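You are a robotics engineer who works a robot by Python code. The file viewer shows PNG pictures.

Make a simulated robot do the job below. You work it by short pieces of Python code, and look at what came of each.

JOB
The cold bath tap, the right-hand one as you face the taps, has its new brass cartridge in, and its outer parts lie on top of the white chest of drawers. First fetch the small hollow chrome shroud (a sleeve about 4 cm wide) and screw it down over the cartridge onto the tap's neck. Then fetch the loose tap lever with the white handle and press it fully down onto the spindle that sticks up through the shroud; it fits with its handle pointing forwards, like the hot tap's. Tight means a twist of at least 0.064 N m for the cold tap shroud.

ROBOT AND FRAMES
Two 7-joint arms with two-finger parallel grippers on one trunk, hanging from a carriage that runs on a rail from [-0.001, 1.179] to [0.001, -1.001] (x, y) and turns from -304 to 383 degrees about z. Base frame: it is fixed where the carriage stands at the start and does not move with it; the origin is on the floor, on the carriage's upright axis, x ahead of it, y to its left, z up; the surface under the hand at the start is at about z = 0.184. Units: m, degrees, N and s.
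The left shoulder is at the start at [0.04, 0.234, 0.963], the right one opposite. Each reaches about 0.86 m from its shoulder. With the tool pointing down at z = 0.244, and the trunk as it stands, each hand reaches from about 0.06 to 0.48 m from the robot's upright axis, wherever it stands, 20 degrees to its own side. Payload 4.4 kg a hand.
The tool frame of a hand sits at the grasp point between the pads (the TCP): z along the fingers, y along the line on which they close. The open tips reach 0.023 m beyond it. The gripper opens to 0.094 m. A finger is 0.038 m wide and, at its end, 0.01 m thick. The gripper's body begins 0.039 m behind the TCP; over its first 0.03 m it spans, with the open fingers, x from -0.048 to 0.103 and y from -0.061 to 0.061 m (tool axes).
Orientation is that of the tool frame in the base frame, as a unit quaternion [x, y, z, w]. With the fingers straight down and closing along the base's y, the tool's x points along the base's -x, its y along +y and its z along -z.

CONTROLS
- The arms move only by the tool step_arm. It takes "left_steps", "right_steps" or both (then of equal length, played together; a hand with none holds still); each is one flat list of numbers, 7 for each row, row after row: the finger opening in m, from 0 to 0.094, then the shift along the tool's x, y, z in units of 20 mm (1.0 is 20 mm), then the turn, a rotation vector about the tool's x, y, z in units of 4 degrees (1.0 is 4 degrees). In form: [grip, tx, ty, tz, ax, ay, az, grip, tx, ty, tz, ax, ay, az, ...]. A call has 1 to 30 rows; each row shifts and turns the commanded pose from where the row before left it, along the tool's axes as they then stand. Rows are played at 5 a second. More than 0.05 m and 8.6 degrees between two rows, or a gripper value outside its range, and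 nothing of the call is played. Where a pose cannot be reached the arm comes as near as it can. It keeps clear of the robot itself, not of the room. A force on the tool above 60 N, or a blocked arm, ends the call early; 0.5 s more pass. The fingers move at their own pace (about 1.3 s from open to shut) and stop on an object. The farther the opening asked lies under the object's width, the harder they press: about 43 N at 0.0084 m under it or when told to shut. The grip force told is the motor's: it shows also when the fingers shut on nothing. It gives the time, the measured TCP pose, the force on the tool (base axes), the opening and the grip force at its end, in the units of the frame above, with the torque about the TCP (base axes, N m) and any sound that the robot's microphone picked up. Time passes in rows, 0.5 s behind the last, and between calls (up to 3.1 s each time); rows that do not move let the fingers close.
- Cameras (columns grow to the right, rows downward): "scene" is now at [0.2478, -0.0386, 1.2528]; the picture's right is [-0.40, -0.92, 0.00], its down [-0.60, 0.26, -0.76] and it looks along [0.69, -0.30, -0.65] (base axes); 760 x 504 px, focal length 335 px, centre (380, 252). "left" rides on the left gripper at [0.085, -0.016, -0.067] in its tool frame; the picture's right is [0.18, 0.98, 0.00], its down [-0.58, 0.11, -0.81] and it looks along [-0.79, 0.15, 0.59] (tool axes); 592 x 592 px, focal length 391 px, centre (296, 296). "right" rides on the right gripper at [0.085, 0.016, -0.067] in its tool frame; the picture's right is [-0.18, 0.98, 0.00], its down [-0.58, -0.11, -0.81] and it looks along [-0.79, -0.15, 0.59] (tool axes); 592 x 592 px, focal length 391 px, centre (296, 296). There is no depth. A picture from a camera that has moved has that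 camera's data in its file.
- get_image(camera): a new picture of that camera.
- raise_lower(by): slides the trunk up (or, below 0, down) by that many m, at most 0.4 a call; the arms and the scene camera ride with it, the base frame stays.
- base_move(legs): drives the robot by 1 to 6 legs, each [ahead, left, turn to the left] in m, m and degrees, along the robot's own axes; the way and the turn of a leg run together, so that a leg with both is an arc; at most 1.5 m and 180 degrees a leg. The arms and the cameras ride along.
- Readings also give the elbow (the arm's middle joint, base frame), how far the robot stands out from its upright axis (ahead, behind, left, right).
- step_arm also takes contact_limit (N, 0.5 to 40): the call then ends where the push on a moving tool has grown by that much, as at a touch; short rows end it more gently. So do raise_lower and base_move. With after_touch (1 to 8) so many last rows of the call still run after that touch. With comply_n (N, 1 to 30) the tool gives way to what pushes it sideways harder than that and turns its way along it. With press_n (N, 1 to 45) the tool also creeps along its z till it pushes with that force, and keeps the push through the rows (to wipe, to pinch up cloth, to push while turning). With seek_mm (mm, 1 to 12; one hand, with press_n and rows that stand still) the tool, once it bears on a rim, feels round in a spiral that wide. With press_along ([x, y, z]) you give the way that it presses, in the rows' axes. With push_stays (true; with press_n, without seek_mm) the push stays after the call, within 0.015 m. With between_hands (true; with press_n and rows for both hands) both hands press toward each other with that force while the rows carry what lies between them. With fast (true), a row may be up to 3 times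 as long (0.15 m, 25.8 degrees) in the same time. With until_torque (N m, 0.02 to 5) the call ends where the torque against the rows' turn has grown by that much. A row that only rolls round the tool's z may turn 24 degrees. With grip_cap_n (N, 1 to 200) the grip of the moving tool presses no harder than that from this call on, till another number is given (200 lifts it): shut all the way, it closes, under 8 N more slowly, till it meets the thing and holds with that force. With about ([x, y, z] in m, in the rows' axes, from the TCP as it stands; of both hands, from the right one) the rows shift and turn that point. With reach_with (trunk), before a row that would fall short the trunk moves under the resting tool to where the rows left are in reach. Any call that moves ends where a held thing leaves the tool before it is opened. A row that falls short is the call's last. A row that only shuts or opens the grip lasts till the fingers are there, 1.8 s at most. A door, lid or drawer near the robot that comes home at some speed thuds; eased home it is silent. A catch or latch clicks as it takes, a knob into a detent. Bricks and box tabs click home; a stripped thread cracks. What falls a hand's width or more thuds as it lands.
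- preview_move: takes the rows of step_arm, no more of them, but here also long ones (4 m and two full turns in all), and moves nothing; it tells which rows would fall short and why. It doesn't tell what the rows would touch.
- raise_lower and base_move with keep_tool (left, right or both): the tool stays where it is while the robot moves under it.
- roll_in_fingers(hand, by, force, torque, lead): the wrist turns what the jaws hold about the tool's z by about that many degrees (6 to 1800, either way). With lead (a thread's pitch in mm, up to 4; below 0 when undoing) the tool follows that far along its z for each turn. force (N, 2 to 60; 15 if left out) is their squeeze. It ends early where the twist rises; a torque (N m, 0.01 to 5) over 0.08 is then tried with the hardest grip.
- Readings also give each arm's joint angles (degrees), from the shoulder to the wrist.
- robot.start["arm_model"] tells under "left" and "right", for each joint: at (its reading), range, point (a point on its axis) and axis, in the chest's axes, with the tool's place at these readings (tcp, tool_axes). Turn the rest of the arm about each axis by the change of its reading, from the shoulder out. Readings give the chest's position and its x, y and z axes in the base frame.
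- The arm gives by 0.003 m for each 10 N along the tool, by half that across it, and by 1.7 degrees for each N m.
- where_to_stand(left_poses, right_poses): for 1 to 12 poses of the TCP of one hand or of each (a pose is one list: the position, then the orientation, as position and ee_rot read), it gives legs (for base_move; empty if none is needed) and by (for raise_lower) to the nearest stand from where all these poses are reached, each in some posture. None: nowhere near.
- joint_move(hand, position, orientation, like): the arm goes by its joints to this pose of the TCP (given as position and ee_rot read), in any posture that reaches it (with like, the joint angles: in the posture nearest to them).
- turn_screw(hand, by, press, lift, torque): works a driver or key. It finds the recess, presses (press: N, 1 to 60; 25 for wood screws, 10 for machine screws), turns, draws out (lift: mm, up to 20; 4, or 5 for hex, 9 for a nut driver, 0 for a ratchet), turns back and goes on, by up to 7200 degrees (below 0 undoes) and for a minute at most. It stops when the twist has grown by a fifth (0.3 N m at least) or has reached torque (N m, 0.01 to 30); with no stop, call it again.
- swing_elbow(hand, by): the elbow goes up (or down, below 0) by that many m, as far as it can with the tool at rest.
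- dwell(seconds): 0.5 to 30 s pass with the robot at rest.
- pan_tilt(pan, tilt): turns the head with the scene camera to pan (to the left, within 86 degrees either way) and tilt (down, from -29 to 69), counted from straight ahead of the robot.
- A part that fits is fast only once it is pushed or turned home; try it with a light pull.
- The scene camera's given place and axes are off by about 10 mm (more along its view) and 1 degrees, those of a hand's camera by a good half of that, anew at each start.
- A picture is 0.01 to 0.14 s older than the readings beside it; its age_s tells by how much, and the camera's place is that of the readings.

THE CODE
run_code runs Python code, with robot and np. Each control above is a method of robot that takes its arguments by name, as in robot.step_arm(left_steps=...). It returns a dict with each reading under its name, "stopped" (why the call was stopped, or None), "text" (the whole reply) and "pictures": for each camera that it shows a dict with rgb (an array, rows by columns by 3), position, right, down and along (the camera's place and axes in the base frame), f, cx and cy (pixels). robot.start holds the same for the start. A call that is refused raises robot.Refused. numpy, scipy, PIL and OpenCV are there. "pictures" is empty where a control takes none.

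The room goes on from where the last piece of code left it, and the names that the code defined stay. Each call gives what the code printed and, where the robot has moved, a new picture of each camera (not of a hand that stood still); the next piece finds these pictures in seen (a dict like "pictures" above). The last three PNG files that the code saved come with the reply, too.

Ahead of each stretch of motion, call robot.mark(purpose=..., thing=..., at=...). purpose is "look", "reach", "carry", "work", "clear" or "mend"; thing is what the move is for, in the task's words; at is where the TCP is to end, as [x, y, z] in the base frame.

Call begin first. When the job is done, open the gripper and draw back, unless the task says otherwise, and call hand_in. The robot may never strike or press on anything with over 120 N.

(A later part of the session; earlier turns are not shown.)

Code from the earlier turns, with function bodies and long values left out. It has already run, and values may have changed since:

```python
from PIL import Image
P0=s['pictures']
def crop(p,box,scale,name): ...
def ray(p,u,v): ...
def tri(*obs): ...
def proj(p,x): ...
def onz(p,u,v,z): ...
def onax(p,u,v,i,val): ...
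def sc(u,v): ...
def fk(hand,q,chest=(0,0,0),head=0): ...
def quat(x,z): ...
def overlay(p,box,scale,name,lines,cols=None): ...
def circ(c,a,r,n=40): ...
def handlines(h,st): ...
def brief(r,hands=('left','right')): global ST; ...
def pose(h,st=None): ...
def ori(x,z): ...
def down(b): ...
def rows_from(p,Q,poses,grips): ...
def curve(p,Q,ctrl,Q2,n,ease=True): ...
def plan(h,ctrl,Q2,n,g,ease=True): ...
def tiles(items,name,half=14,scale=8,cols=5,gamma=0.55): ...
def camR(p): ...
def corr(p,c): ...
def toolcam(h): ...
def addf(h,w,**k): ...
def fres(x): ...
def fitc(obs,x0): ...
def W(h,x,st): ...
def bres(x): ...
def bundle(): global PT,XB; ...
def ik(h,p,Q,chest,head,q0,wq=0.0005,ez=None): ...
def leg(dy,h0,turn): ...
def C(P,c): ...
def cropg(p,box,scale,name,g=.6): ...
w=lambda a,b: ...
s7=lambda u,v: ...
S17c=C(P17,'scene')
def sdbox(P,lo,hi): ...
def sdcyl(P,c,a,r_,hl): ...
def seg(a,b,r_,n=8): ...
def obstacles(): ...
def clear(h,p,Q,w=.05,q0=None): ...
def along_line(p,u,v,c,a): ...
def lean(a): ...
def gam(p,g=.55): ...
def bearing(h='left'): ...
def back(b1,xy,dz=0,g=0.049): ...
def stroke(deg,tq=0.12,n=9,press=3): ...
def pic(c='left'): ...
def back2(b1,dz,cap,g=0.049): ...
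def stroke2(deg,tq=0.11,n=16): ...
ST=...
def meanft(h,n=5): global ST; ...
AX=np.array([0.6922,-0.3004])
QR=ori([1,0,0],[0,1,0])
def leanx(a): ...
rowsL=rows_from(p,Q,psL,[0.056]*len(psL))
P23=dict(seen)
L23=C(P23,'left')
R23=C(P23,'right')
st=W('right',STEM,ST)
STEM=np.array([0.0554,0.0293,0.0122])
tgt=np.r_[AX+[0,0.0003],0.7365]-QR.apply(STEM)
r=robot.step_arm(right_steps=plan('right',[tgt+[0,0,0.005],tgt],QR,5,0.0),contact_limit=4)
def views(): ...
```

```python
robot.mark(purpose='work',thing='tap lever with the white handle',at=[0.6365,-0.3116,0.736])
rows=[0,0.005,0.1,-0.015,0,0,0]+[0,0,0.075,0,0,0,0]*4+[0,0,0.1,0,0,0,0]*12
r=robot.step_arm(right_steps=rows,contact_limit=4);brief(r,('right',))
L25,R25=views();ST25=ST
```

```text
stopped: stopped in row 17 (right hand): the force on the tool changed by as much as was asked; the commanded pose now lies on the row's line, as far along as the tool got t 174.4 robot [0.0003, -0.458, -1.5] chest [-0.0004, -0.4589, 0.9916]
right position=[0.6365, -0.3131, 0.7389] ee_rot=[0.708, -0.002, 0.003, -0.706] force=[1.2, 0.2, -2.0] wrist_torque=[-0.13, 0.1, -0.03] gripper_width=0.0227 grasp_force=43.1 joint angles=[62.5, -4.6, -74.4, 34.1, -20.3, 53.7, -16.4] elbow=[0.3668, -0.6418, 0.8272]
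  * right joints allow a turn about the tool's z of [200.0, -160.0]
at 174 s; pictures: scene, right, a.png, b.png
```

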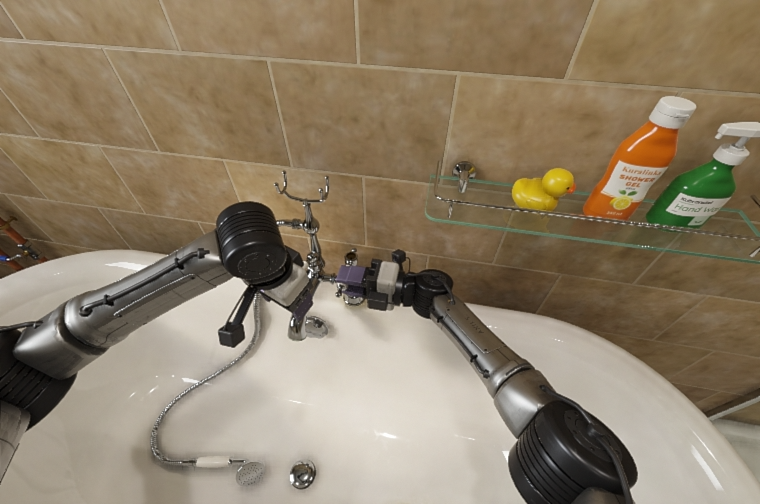

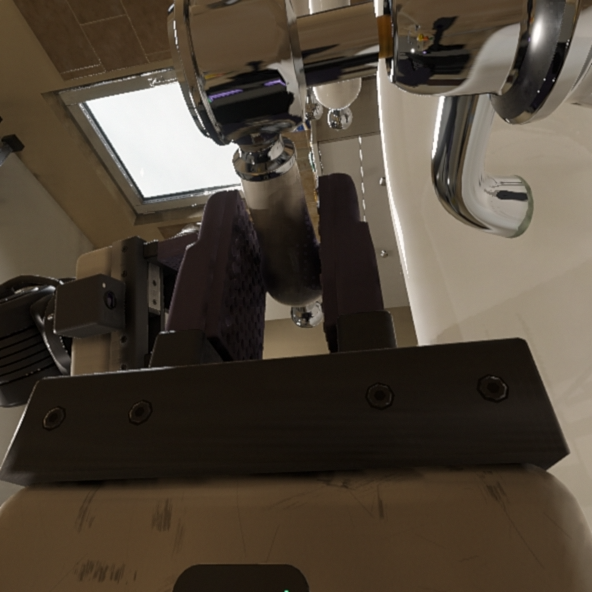

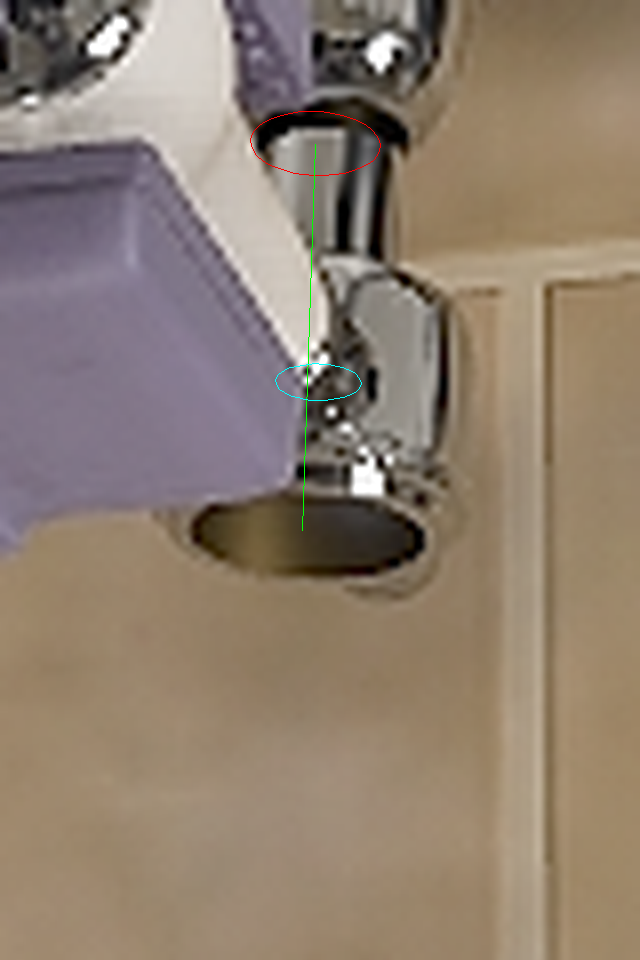

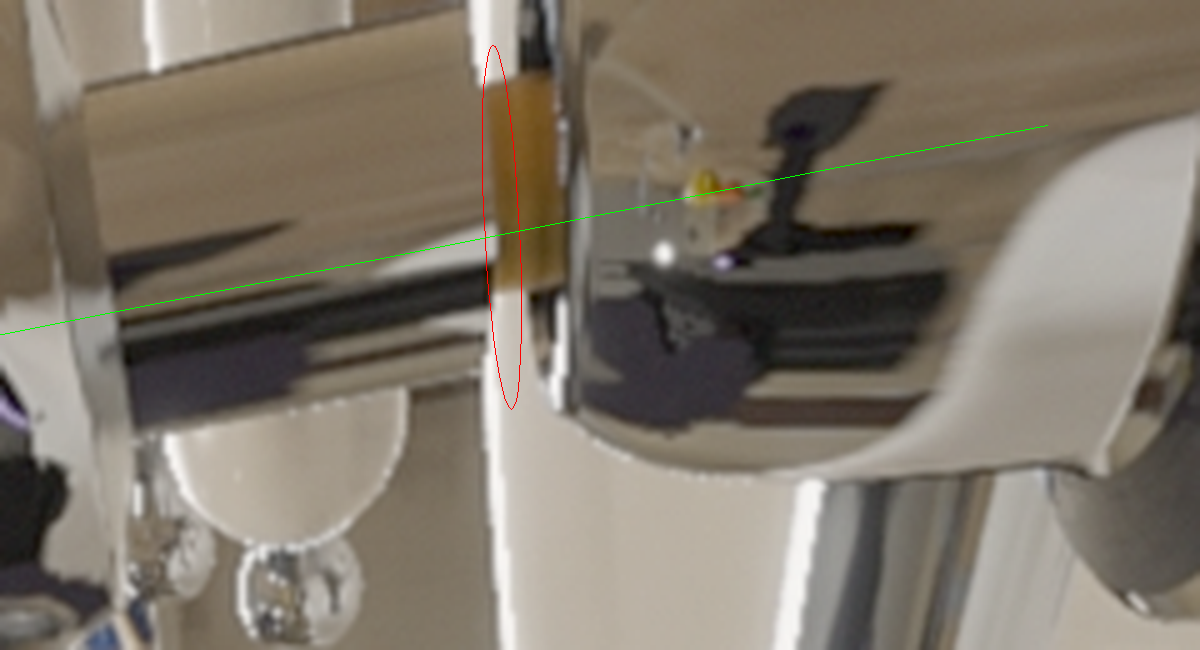

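```python
p,Q=pose('right');e=np.array([0.648,-0.352,0.739])
robot.mark(purpose='clear',thing='tap lever with the white handle',at=e.tolist())
rows=[0.04,0,0,0,0,0,0]+plan('right',[p+[0,-0.028,0],e],QR,4,0.04)
r=robot.step_arm(right_steps=rows);brief(r,('right',))
for b in(190,195,200):
    for lx,ly in((0,0),(3,3),(5,4)):
        QQ=leanx(lx)*lean(ly)*down(b)
        for z in(0.778,0.755):
            pp=np.r_[AX,z];q=ik('left',pp,QQ,ST['chest position'],-1.5,[70,16,-67,49,63,-90,45]);print(b,lx,ly,z,clear('left',pp,QQ,w=.03,q0=q[0]))
L26,R26=pic('left'),pic('right')
crop(gam(L26,.7),(190,230,310,375),7,'a.png');crop(gam(R26),(180,0,500,200),4,'b.png')
```

```text
stopped: None t 176.3 robot [0.0003, -0.458, -1.5] chest [-0.0002, -0.4588, 0.9917]
right position=[0.6475, -0.3531, 0.7363] ee_rot=[-0.705, 0.0, 0.0, 0.709] force=[-0.2, -0.2, -0.5] wrist_torque=[0.02, 0.01, 0.01] gripper_width=0.0394 grasp_force=0.0 joint angles=[62.6, -1.2, -73.6, 34.0, -20.0, 57.9, -16.4] elbow=[0.3739, -0.6632, 0.8266]
  * right joints allow a turn about the tool's z of [200.0, -160.0]
190 0 0 0.778 {'body': 4, 'back': 22, 'fing': 43, 'cam': 62, 'neck': 11, 'wrist': 8}
190 0 0 0.755 {'body': 15, 'back': 36, 'fing': 43, 'cam': 68, 'neck': 11, 'wrist': 7}
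190 3 3 0.778 {'body': 3, 'back': 24, 'fing': 44, 'cam': 70, 'neck': 17, 'wrist': 17}
190 3 3 0.755 {'body': 19, 'back': 37, 'fing': 45, 'cam': 75, 'neck': 19, 'wrist': 16}
190 5 4 0.778 {'body': 3, 'back': 25, 'fing': 44, 'cam': 73, 'neck': 20, 'wrist': 21}
190 5 4 0.755 {'body': 22, 'back': 36, 'fing': 46, 'cam': 79, 'neck': 22, 'wrist': 20}
195 0 0 0.778 {'body': 5, 'back': 19, 'fing': 43, 'cam': 64, 'neck': 11, 'wrist': 8}
195 0 0 0.755 {'body': 18, 'back': 34, 'fing': 43, 'cam': 69, 'neck': 11, 'wrist': 7}
195 3 3 0.778 {'body': 5, 'back': 20, 'fing': 43, 'cam': 71, 'neck': 17, 'wrist': 17}
195 3 3 0.755 {'body': 22, 'back': 34, 'fing': 45, 'cam': 77, 'neck': 19, 'wrist': 16}
195 5 4 0.778 {'body': 6, 'back': 21, 'fing': 44, 'cam': 75, 'neck': 20, 'wrist': 21}
195 5 4 0.755 {'body': 25, 'back': 33, 'fing': 46, 'cam': 81, 'neck': 22, 'wrist': 20}
200 0 0 0.778 {'body': 7, 'back': 15, 'fing': 43, 'cam': 66, 'neck': 11, 'wrist': 8}
200 0 0 0.755 {'body': 21, 'back': 31, 'fing': 43, 'cam': 71, 'neck': 11, 'wrist': 7}
200 3 3 0.778 {'body': 7, 'back': 16, 'fing': 44, 'cam': 73, 'neck': 17, 'wrist': 17}
200 3 3 0.755 {'body': 26, 'back': 31, 'fing': 45, 'cam': 78, 'neck': 19, 'wrist': 16}
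200 5 4 0.778 {'body': 9, 'back': 17, 'fing': 44, 'cam': 77, 'neck': 20, 'wrist': 21}
200 5 4 0.755 {'body': 28, 'back': 30, 'fing': 46, 'cam': 82, 'neck': 22, 'wrist': 20}
at 176 s; pictures: scene, right, a.png, b.png
```

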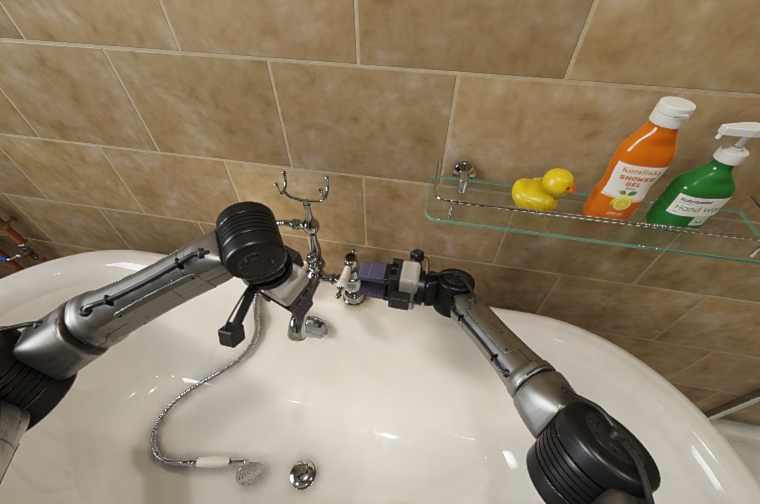

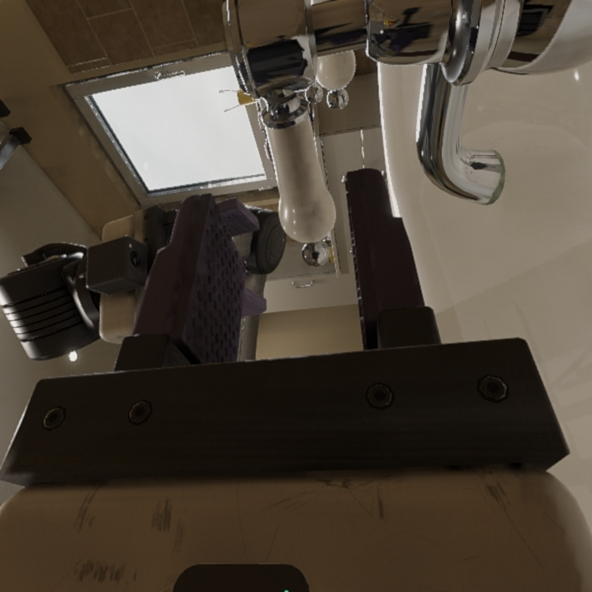

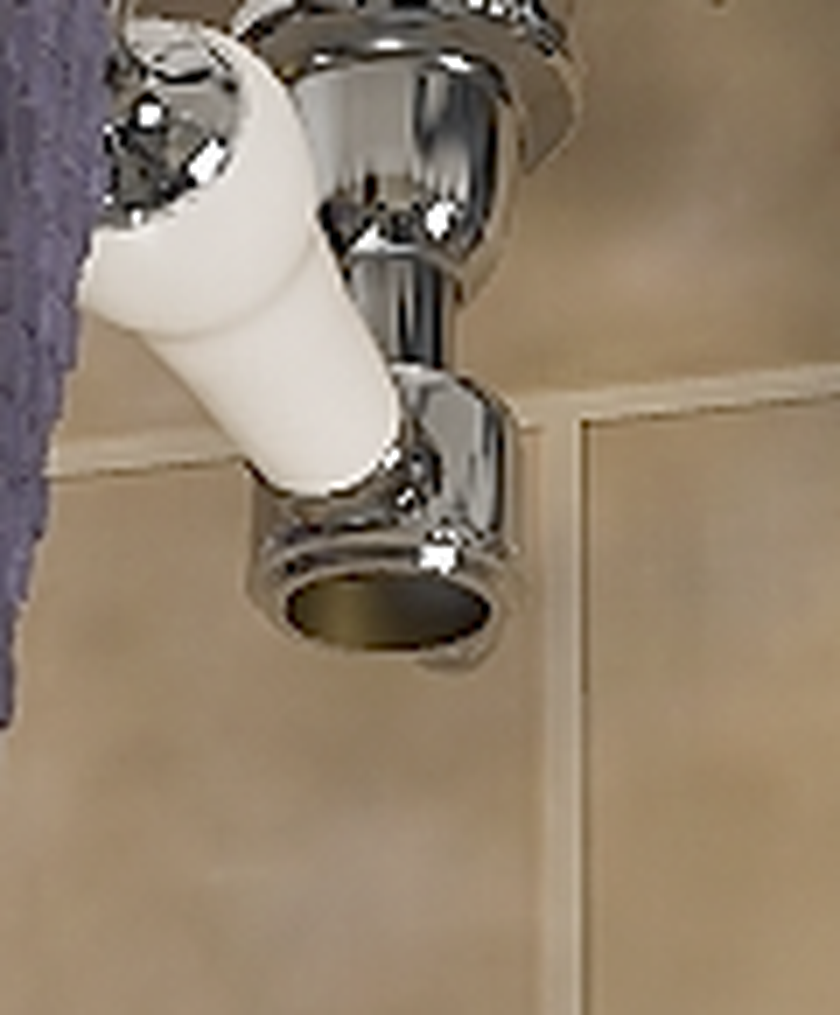

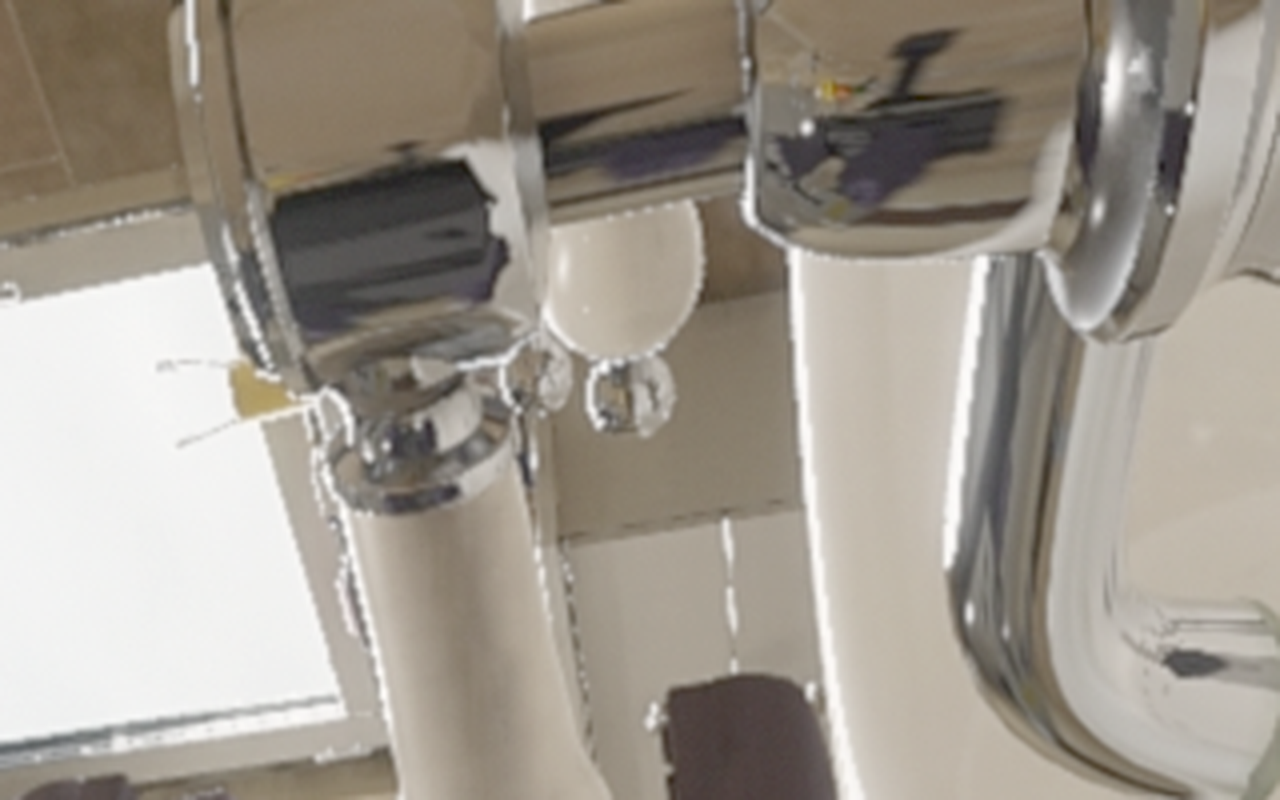

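```python
QP=leanx(6)*lean(3)*down(200);pp=np.array([AX[0]-0.004,AX[1]-0.002,0.775])
print(clear('left',pp,QP,w=.0))
rows=plan('left',[[0.60,-0.295,0.80],[0.66,-0.303,0.779],pp],QP,12,0.0)
pv=robot.preview_move(left_steps=rows)['text'];print(pv)
if pv.startswith('every'):
    robot.mark(purpose='reach',thing='tap lever with the white handle',at=[pp[0],pp[1],0.769])
    r=robot.step_arm(left_steps=rows,grip_cap_n=25);brief(r,('left',))
    if r['stopped'] is None:
        d=(pose('left')[1].inv().apply([0,0,-1])).tolist()
        r=robot.step_arm(left_steps=[0,*[0.075*x for x in d],0,0,0]*8,contact_limit=3);brief(r,('left',))
        R27=pic('right');crop(gam(R27),(100,0,500,200),3.5,'b.png')
```

```text
{'body': 15, 'back': 19, 'fing': 59, 'cam': 81, 'neck': 23}
every row is in reach
stopped: None t 179.0 robot [0.0003, -0.458, -1.5] chest [0.0004, -0.4602, 0.9918]
left position=[0.6903, -0.301, 0.7751] ee_rot=[-0.176, 0.983, 0.017, 0.055] force=[-0.8, 0.5, -0.1] wrist_torque=[-0.02, 0.0, 0.0] gripper_width=0.0004 grasp_force=0.0 joint angles=[71.8, 18.9, -61.5, 60.9, 57.8, -97.1, 56.2] elbow=[0.3969, -0.137, 0.8914]
  * left joints allow a turn about the tool's z of [230.0, -160.0]
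stopped: stopped in row 7 (left hand): the force on the tool changed by as much as was asked; the commanded pose now lies on the row's line, as far along as the tool got t 180.9 robot [0.0003, -0.458, -1.5] chest [0.0004, -0.4601, 0.9917]
left position=[0.6896, -0.3025, 0.7689] ee_rot=[-0.175, 0.983, 0.017, 0.056] force=[-0.5, 0.9, 1.7] wrist_torque=[-0.03, 0.03, -0.02] gripper_width=0.0004 grasp_force=0.2 joint angles=[71.2, 18.8, -61.6, 60.9, 57.4, -96.6, 56.2] elbow=[0.3954, -0.1392, 0.8889]
  * left joints allow a turn about the tool's z of [230.0, -160.0]
at 181 s; pictures: scene, left, b.png
```

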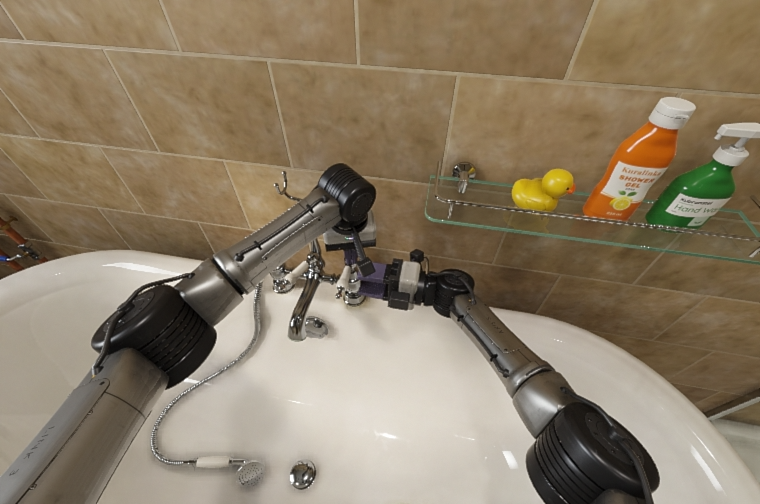

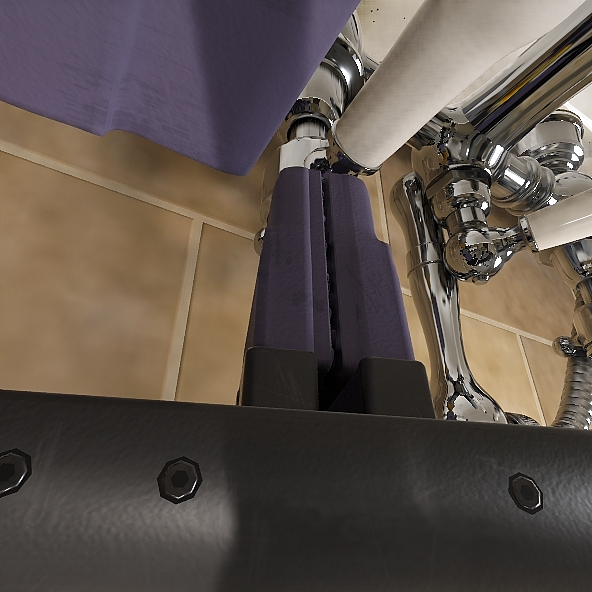

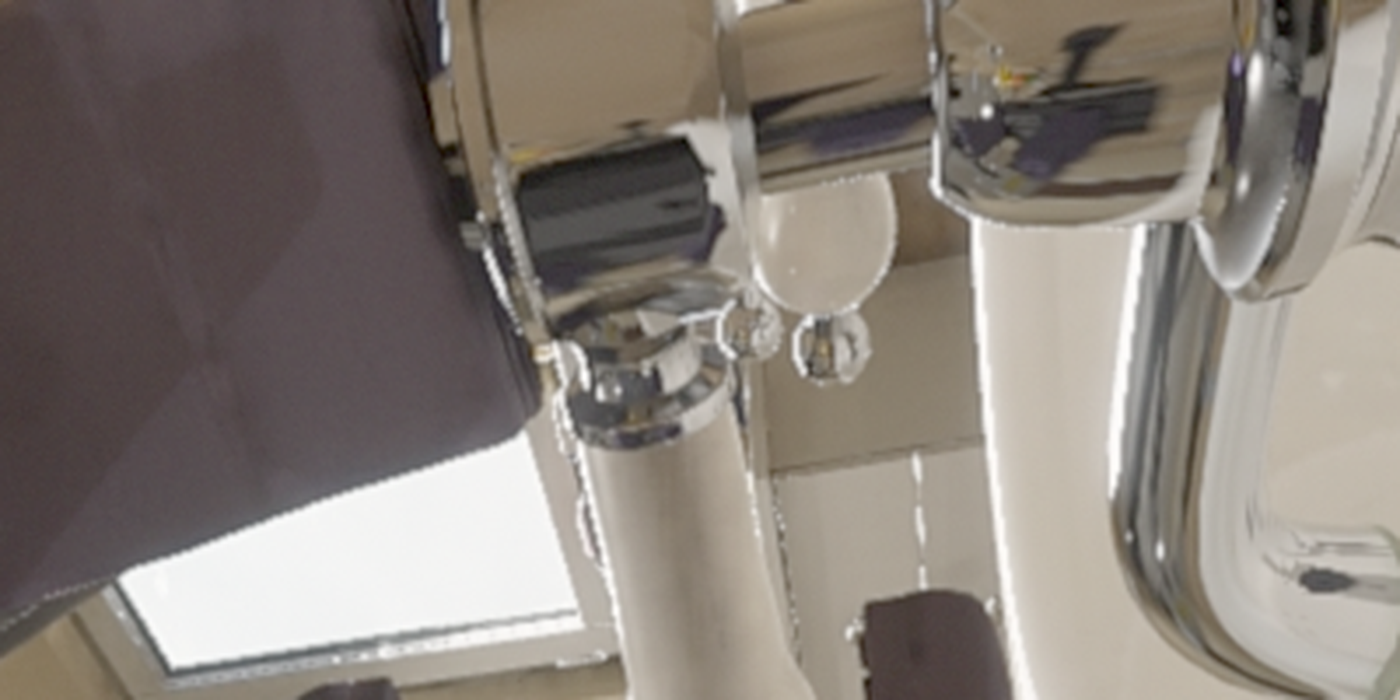

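```python
robot.mark(purpose='work',thing='tap lever with the white handle',at=[0.6896,-0.3025,0.766])
r=robot.step_arm(left_steps=[0,0,0,0,0,0,0]*8,press_n=30,press_along=d,push_stays=True);brief(r,('left',))
R28=pic('right')
Image.fromarray(np.vstack([gam(i)['rgb'][0:130,190:490] for i in (R27,R28)])).resize((1200,1040),Image.LANCZOS).save('b.png')
```

```text
stopped: None t 182.6 robot [0.0003, -0.458, -1.5] chest [0.0018, -0.4581, 0.9924]
left position=[0.6886, -0.3029, 0.7681] ee_rot=[-0.175, 0.983, 0.015, 0.05] force=[-10.2, 0.6, 29.4] wrist_torque=[-0.1, 0.53, 0.0] gripper_width=0.0004 grasp_force=0.1 joint angles=[71.0, 18.6, -61.2, 60.5, 57.6, -96.7, 55.9] elbow=[0.3935, -0.1384, 0.8911]
  * left joints allow a turn about the tool's z of [230.0, -160.0]
  * heard snap
at 183 s; pictures: scene, b.png
```

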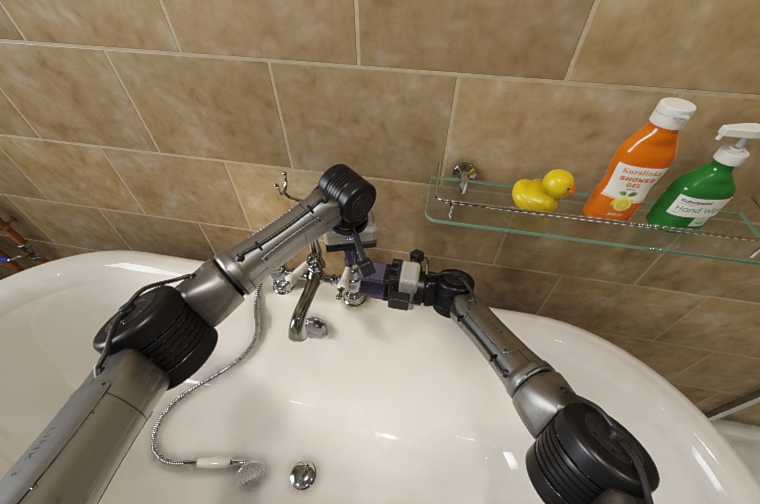

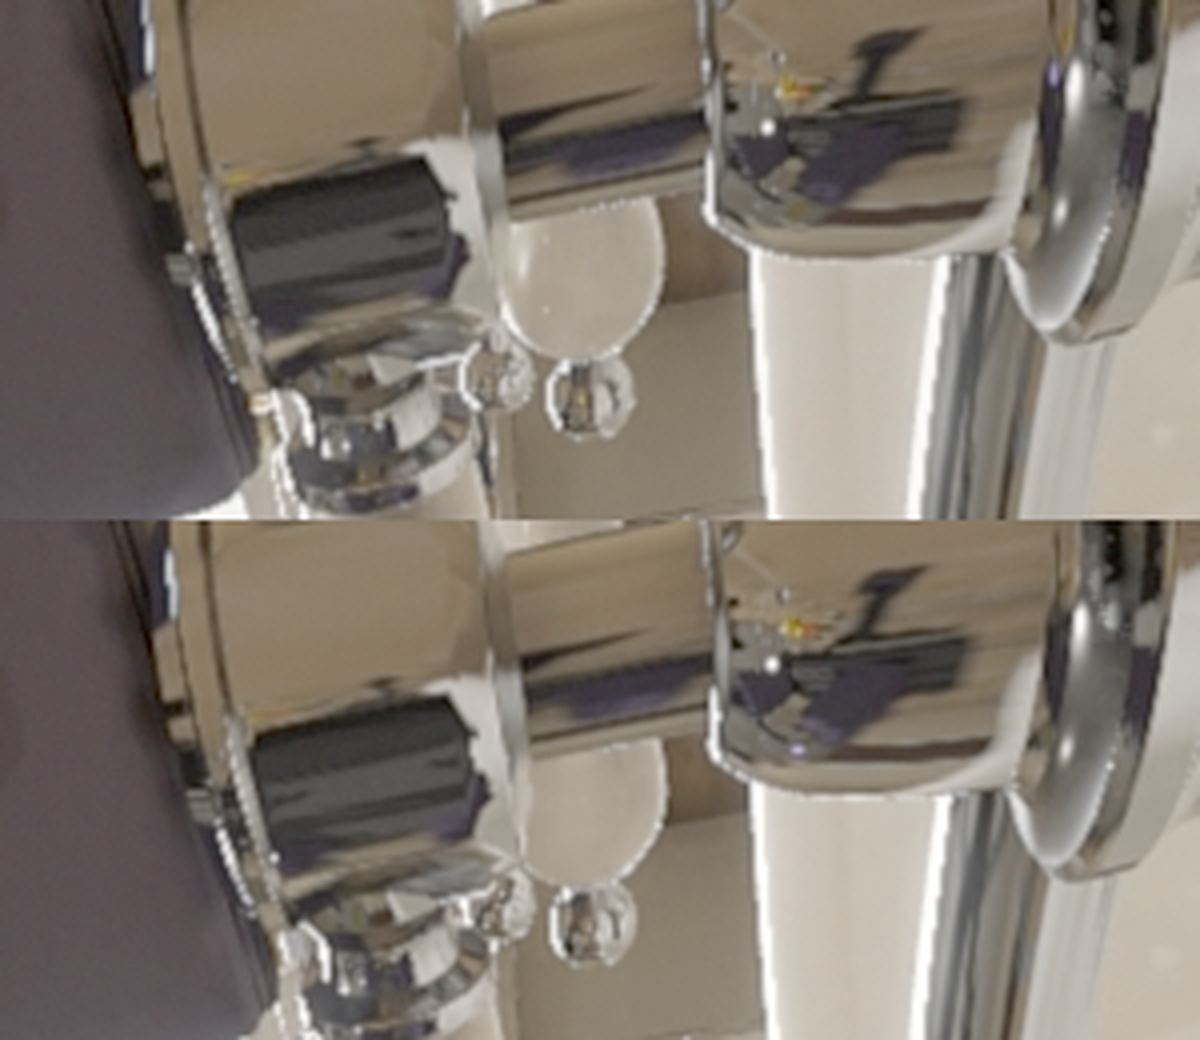

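```python
robot.mark(purpose='work',thing='tap lever with the white handle',at=[0.690,-0.3015,0.757])
up=[-x for x in d]
r=robot.step_arm(left_steps=[0,*[0.1*x for x in up],0,0,0]*2+[0.038,0,0,0,0,0,0]);brief(r,('left',))
if r['stopped'] is None and abs(r['left_force'][2])<3:
    QG=leanx(5)*lean(2)*down(187);pg=np.array([AX[0]-0.0016,AX[1]-0.0007,0.757])
    r=robot.step_arm(left_steps=plan('left',[pg],QG,4,0.038),contact_limit=4);brief(r,('left',))
    if r['stopped'] is None:
        r=robot.step_arm(left_steps=[0,0,0,0,0,0,0]*2,grip_cap_n=22);brief(r,('left',))
        R29=pic('right')
        up=pose('left')[1].inv().apply([0,0,1]).tolist()
        r=robot.step_arm(left_steps=[0,*[0.035*x for x in up],0,0,0]*3+[0,0,0,0,0,0,0]*2);brief(r,('left',))
        R30=pic('right')
        Image.fromarray(np.vstack([gam(i)['rgb'][0:110,190:490] for i in (R28,R29,R30)])).resize((1050,1155),Image.LANCZOS).save('b.png')
```

```text
stopped: None t 184.4 robot [0.0003, -0.458, -1.5] chest [0.0002, -0.4603, 0.9922]
left position=[0.6895, -0.3013, 0.7552] ee_rot=[-0.174, 0.983, 0.019, 0.054] force=[-0.3, 0.7, 0.2] wrist_torque=[-0.01, -0.01, 0.04] gripper_width=0.0383 grasp_force=0.1 joint angles=[70.3, 18.5, -61.6, 60.2, 56.7, -95.6, 55.6] elbow=[0.3944, -0.1396, 0.8835]
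  * left joints allow a turn about the tool's z of [230.0, -160.0]
stopped: None t 185.6 robot [0.0003, -0.458, -1.5] chest [0.0003, -0.4601, 0.9923]
left position=[0.6909, -0.3023, 0.7584] ee_rot=[-0.061, 0.997, 0.011, 0.047] force=[-0.4, 0.4, 0.4] wrist_torque=[0.03, -0.01, -0.03] gripper_width=0.0383 grasp_force=0.0 joint angles=[70.8, 18.9, -62.1, 59.8, 58.9, -94.9, 42.3] elbow=[0.3943, -0.14, 0.8869]
  * left joints allow a turn about the tool's z of [220.0, -180.0]
stopped: None t 187.0 robot [0.0003, -0.458, -1.5] chest [0.0005, -0.4588, 0.9937]
left position=[0.6898, -0.3014, 0.7585] ee_rot=[-0.062, 0.997, 0.012, 0.046] force=[-0.1, 2.1, -0.1] wrist_torque=[0.01, 0.0, 0.0] gripper_width=0.0279 grasp_force=18.9 joint angles=[70.8, 18.8, -62.1, 59.7, 58.9, -95.0, 42.3] elbow=[0.3943, -0.14, 0.8869]
  * left joints allow a turn about the tool's z of [220.0, -180.0]
stopped: None t 188.1 robot [0.0003, -0.458, -1.5] chest [0.0005, -0.4589, 0.9936]
left position=[0.6898, -0.3014, 0.7585] ee_rot=[-0.062, 0.997, 0.012, 0.046] force=[1.1, 2.3, -1.4] wrist_torque=[0.03, -0.04, -0.05] gripper_width=0.0279 grasp_force=19.3 joint angles=[70.8, 18.8, -62.1, 59.7, 58.8, -95.0, 42.3] elbow=[0.3943, -0.14, 0.8869]
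  * left joints allow a turn about the tool's z of [220.0, -180.0]
at 188 s; pictures: scene, left, b.png
```

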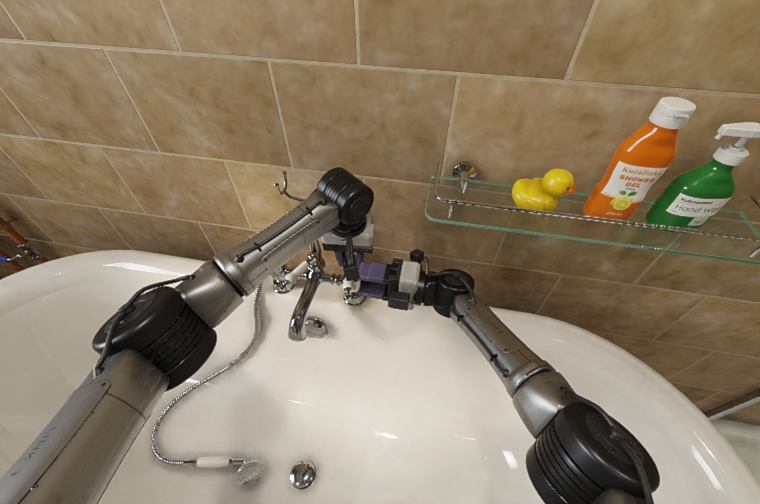

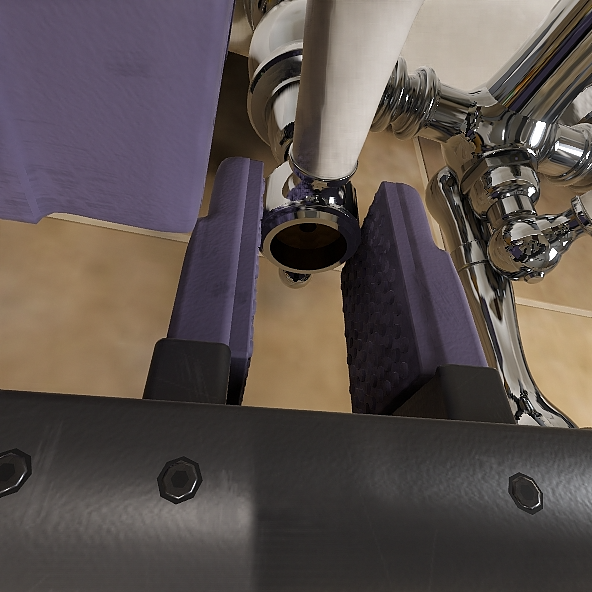

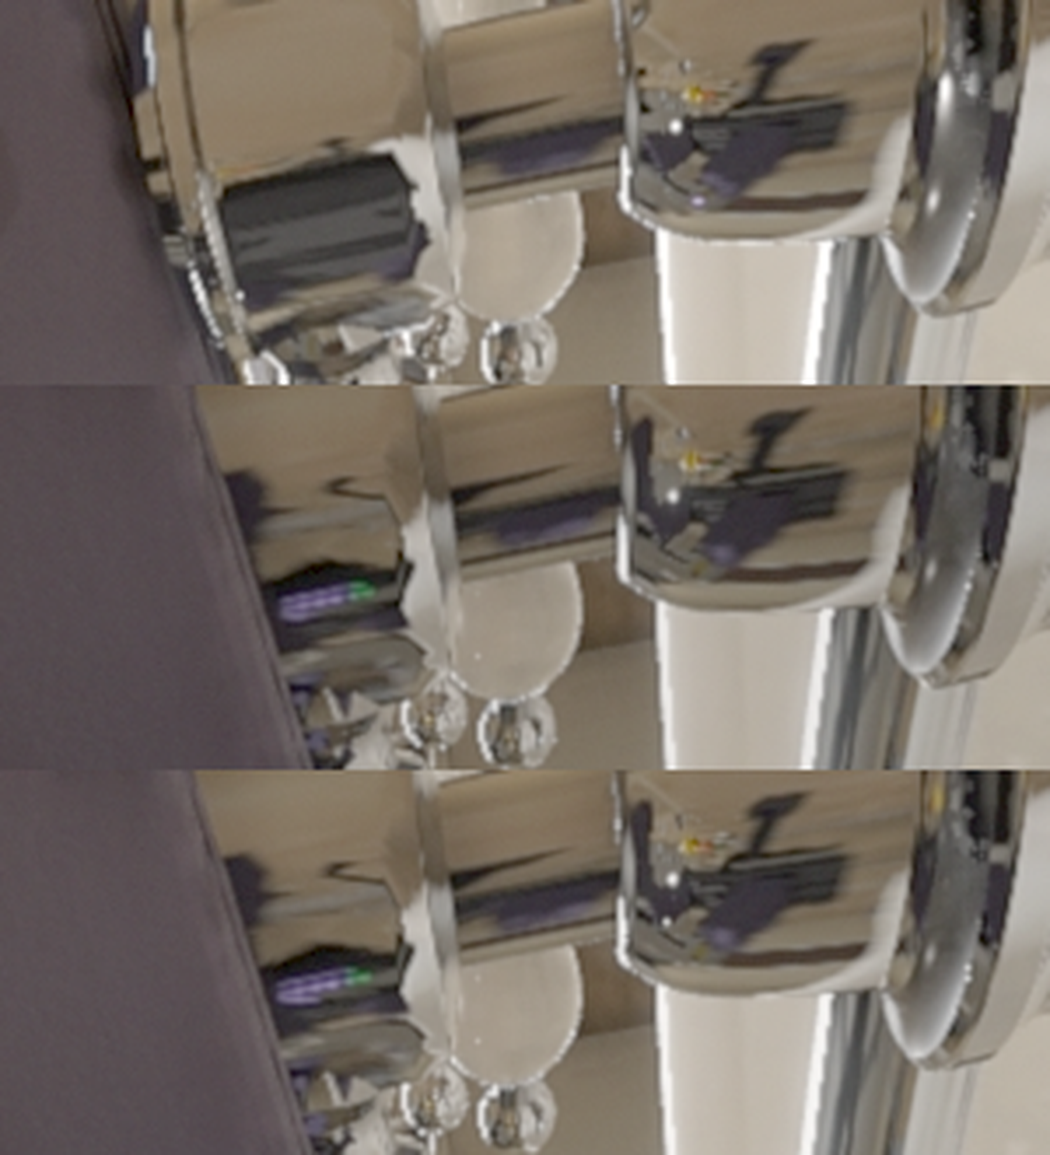

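```python
robot.mark(purpose='work',thing='tap lever with the white handle',at=[0.690,-0.3015,0.7585])
r=robot.step_arm(left_steps=[0,*[0.035*x for x in up],0,0,0]*3+[0,0,0,0,0,0,0]*3);brief(r,('left',))
R31=pic('right')
Image.fromarray(np.vstack([gam(i)['rgb'][0:110,190:490] for i in (R29,R31)])).resize((1050,770),Image.LANCZOS).save('b.png')
```

```text
stopped: None t 189.4 robot [0.0003, -0.458, -1.5] chest [0.0003, -0.459, 0.9936]
left position=[0.6898, -0.3014, 0.7586] ee_rot=[-0.062, 0.997, 0.013, 0.046] force=[2.0, 2.9, -6.5] wrist_torque=[-0.01, -0.01, 0.01] gripper_width=0.0279 grasp_force=19.4 joint angles=[70.8, 18.8, -62.1, 59.6, 58.9, -95.0, 42.3] elbow=[0.398, -0.1405, 0.8863]
  * left joints allow a turn about the tool's z of [220.0, -180.0]
at 189 s; pictures: scene, b.png
```

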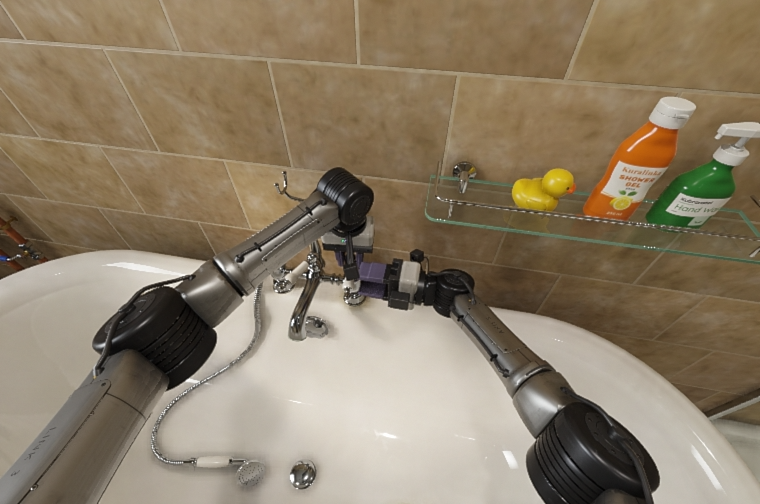

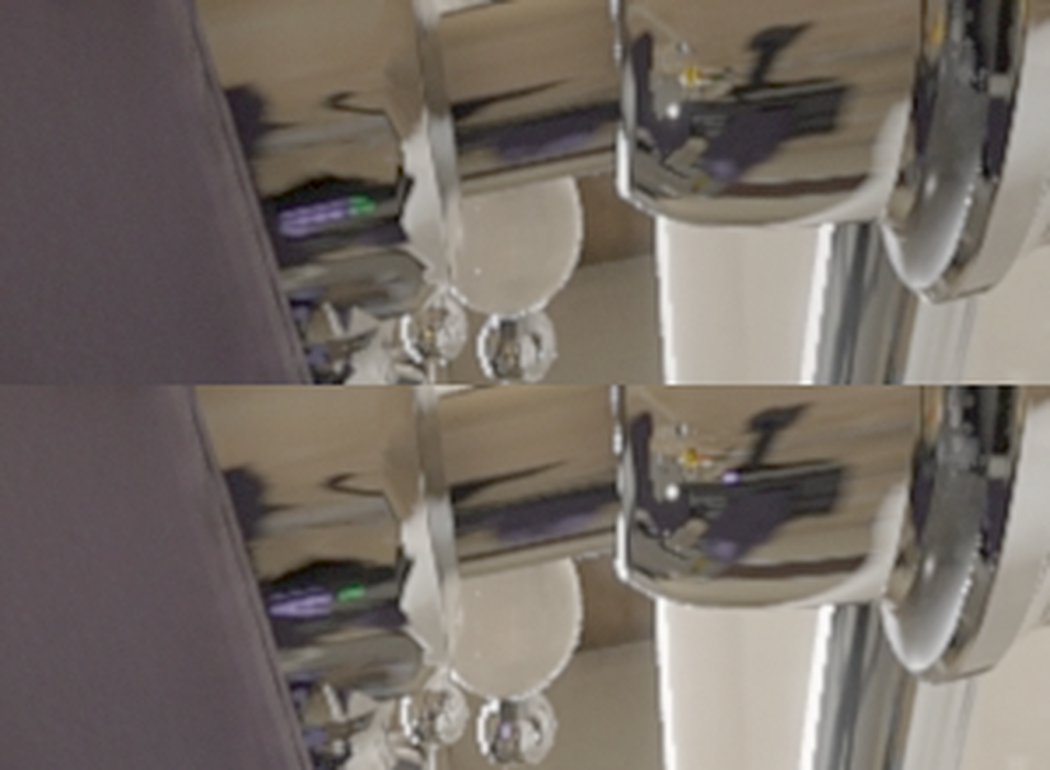

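```python
p,Q=pose('left');p=p+[0,0,0.003]
psL=[(p,Q)]*4+curve(p,Q,[[0.66,-0.3015,0.778],[0.58,-0.29,0.83],[0.46,-0.20,0.84]],leanx(10)*down(165),12)
rowsL=rows_from(p,Q,psL,[0.042]*4+[0.06]*12)
print([min(clear('left',a,b).values()) for a,b in psL[3:10]])
p,Q=pose('right');psR=curve(p,Q,[[0.64,-0.43,0.74],[0.54,-0.52,0.76],[0.47,-0.58,0.82]],QR,16,ease=False)
rowsR=rows_from(p,Q,psR,[0.06]*16)
pv=robot.preview_move(left_steps=rowsL,right_steps=rowsR)['text'];print(pv)
if pv.startswith('every'):
    robot.mark(purpose='clear',thing='tap lever with the white handle',at=[0.46,-0.20,0.84])
    r=robot.step_arm(left_steps=rowsL,right_steps=rowsR);brief(r)
    Sf,Lf=pic('scene'),pic('left');crop(Sf,(235,160,395,350),5.5,'a.png');crop(Lf,(170,140,440,400),4,'b.png')
```

```text
[19, 18, 24, 28, 43, 63, 85]
every row is in reach
stopped: None t 193.5 robot [0.0003, -0.458, -1.5] chest [0.0005, -0.4592, 0.9939]
left position=[0.4603, -0.2, 0.8394] ee_rot=[0.131, 0.988, 0.013, 0.087] force=[0.1, 0.0, 0.3] wrist_torque=[0.01, 0.03, 0.01] gripper_width=0.0597 grasp_force=0.1 joint angles=[67.5, 57.6, -61.3, 123.8, 76.0, -99.8, 47.0] elbow=[0.2666, 0.0692, 0.9227]
right position=[0.4696, -0.5807, 0.8188] ee_rot=[-0.706, 0.0, -0.001, 0.709] force=[-0.6, -0.2, -0.3] wrist_torque=[-0.03, -0.02, 0.02] gripper_width=0.0599 grasp_force=0.0 joint angles=[54.6, 51.7, -71.8, 106.5, -18.2, 39.4, -6.5] elbow=[0.2415, -0.9743, 0.851]
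  * left joints allow a turn about the tool's z of [220.0, -130.0]
  * right joints allow a turn about the tool's z of [230.0, -200.0]
at 193 s; pictures: scene, right, left, a.png, b.png
```

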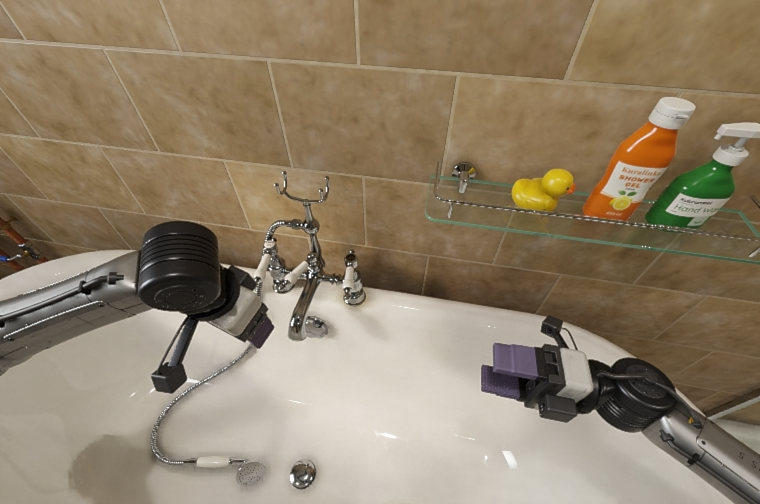

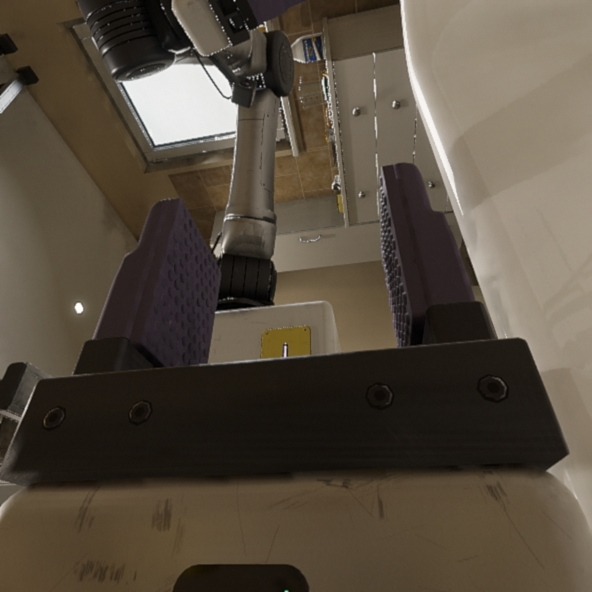

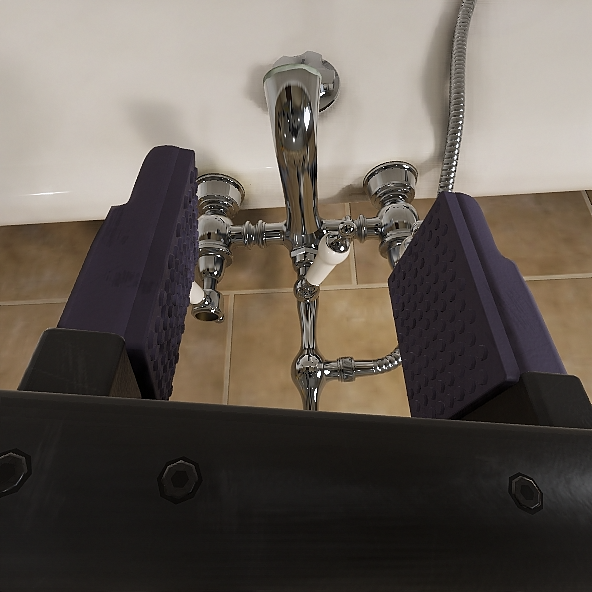

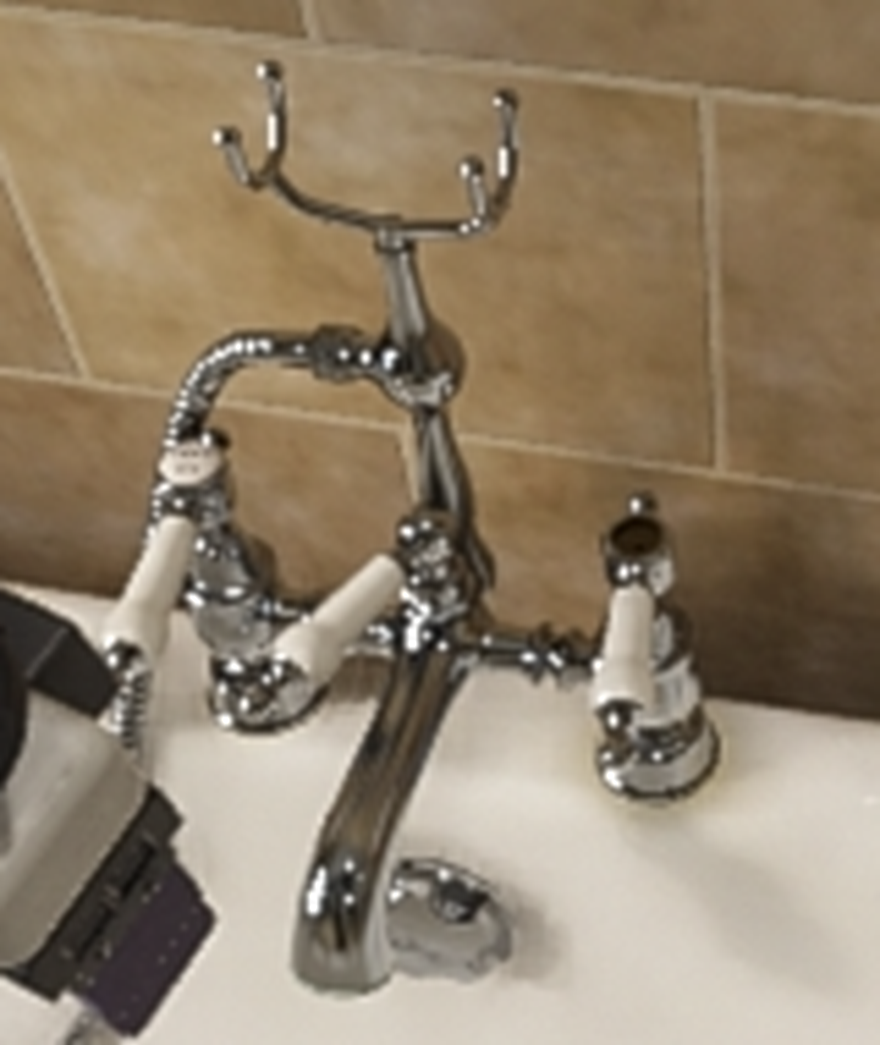

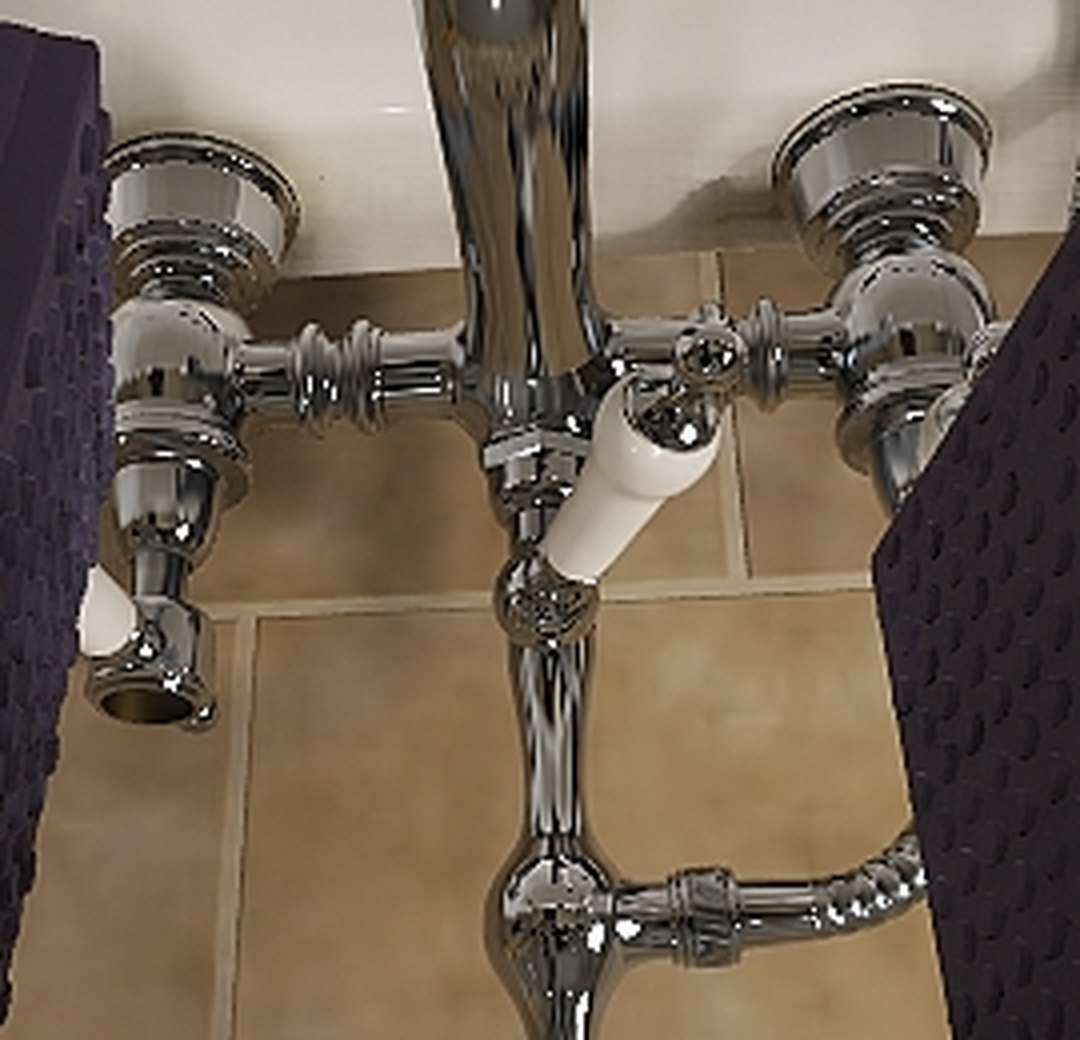

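```python
f=lambda u,v:(235+u/5.5,160+v/5.5)
top,e=tri((Sf,*f(636,536)),(Lf,170+148/4,140+706/4));print('cold hub top',top,e,'hot cap',PT['hotcap'])
for n,a,b in[('cold',(617,720),(642,505)),('hot',(103,688),(215,440))]:
    v=onz(Sf,*f(*a),.7345)-onz(Sf,*f(*b),.7345);print(n,np.degrees(np.arctan2(v[1],v[0]))%360,np.linalg.norm(v))
print('diverter',tri((Sf,*f(250,692)),(Lf,170+708/4,140+352/4)),PT['divfin'])
```

```text
cold hub top [ 0.6908 -0.3009  0.7463] [0.0004, 0.0004] hot cap [ 0.6913 -0.1219  0.749 ]
cold 189.42360036946963 0.10363636772835169
hot 184.82735769755047 0.12575344160985238
diverter (array([ 0.609 , -0.1751,  0.7191]), [0.0028, 0.0028]) [ 0.6087 -0.1758  0.7181]
at 193 s; pictures: none, as the robot has not moved
```

```python
ims=[R26,R27,R28,R29,R31]
Image.fromarray(np.hstack([gam(i)['rgb'][80:290,245:355] for i in ims])).resize((1650,630),Image.LANCZOS).save('a.png')
for b in(175,180,185,190):
    X=np.r_[AX+0.092*np.array([np.cos(np.radians(b)),np.sin(np.radians(b))]),0.735]
    print(b,proj(R26,X),(proj(Sf,X)-[235,160])*5.5,proj(L26,np.r_[AX+0.066*np.array([np.cos(np.radians(b)),np.sin(np.radians(b))]),0.736]))
ls=[[np.r_[AX-0.027*np.array([np.cos(np.radians(b)),np.sin(np.radians(b))]),.735],np.r_[AX+0.092*np.array([np.cos(np.radians(b)),np.sin(np.radians(b))]),0.735]] for b in(180,190)]
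ls+=[[np.array([.719,-.1204,.735]),np.array([.60,-.1204,.735])]]
overlay(Sf,(240,225,380,315),9,'b.png',ls)
```

```text
175 [313.5349 240.4426] [550.7917 743.1331] [221.4925 255.3014]
180 [313.9729 253.3168] [572.5296 747.6641] [211.5997 256.2262]
185 [314.2037 265.8505] [594.8794 750.5896] [202.0909 257.6077]
190 [314.2097 278.0307] [617.6244 751.8753] [193.0887 259.4212]
at 193 s; pictures: a.png, b.png
```

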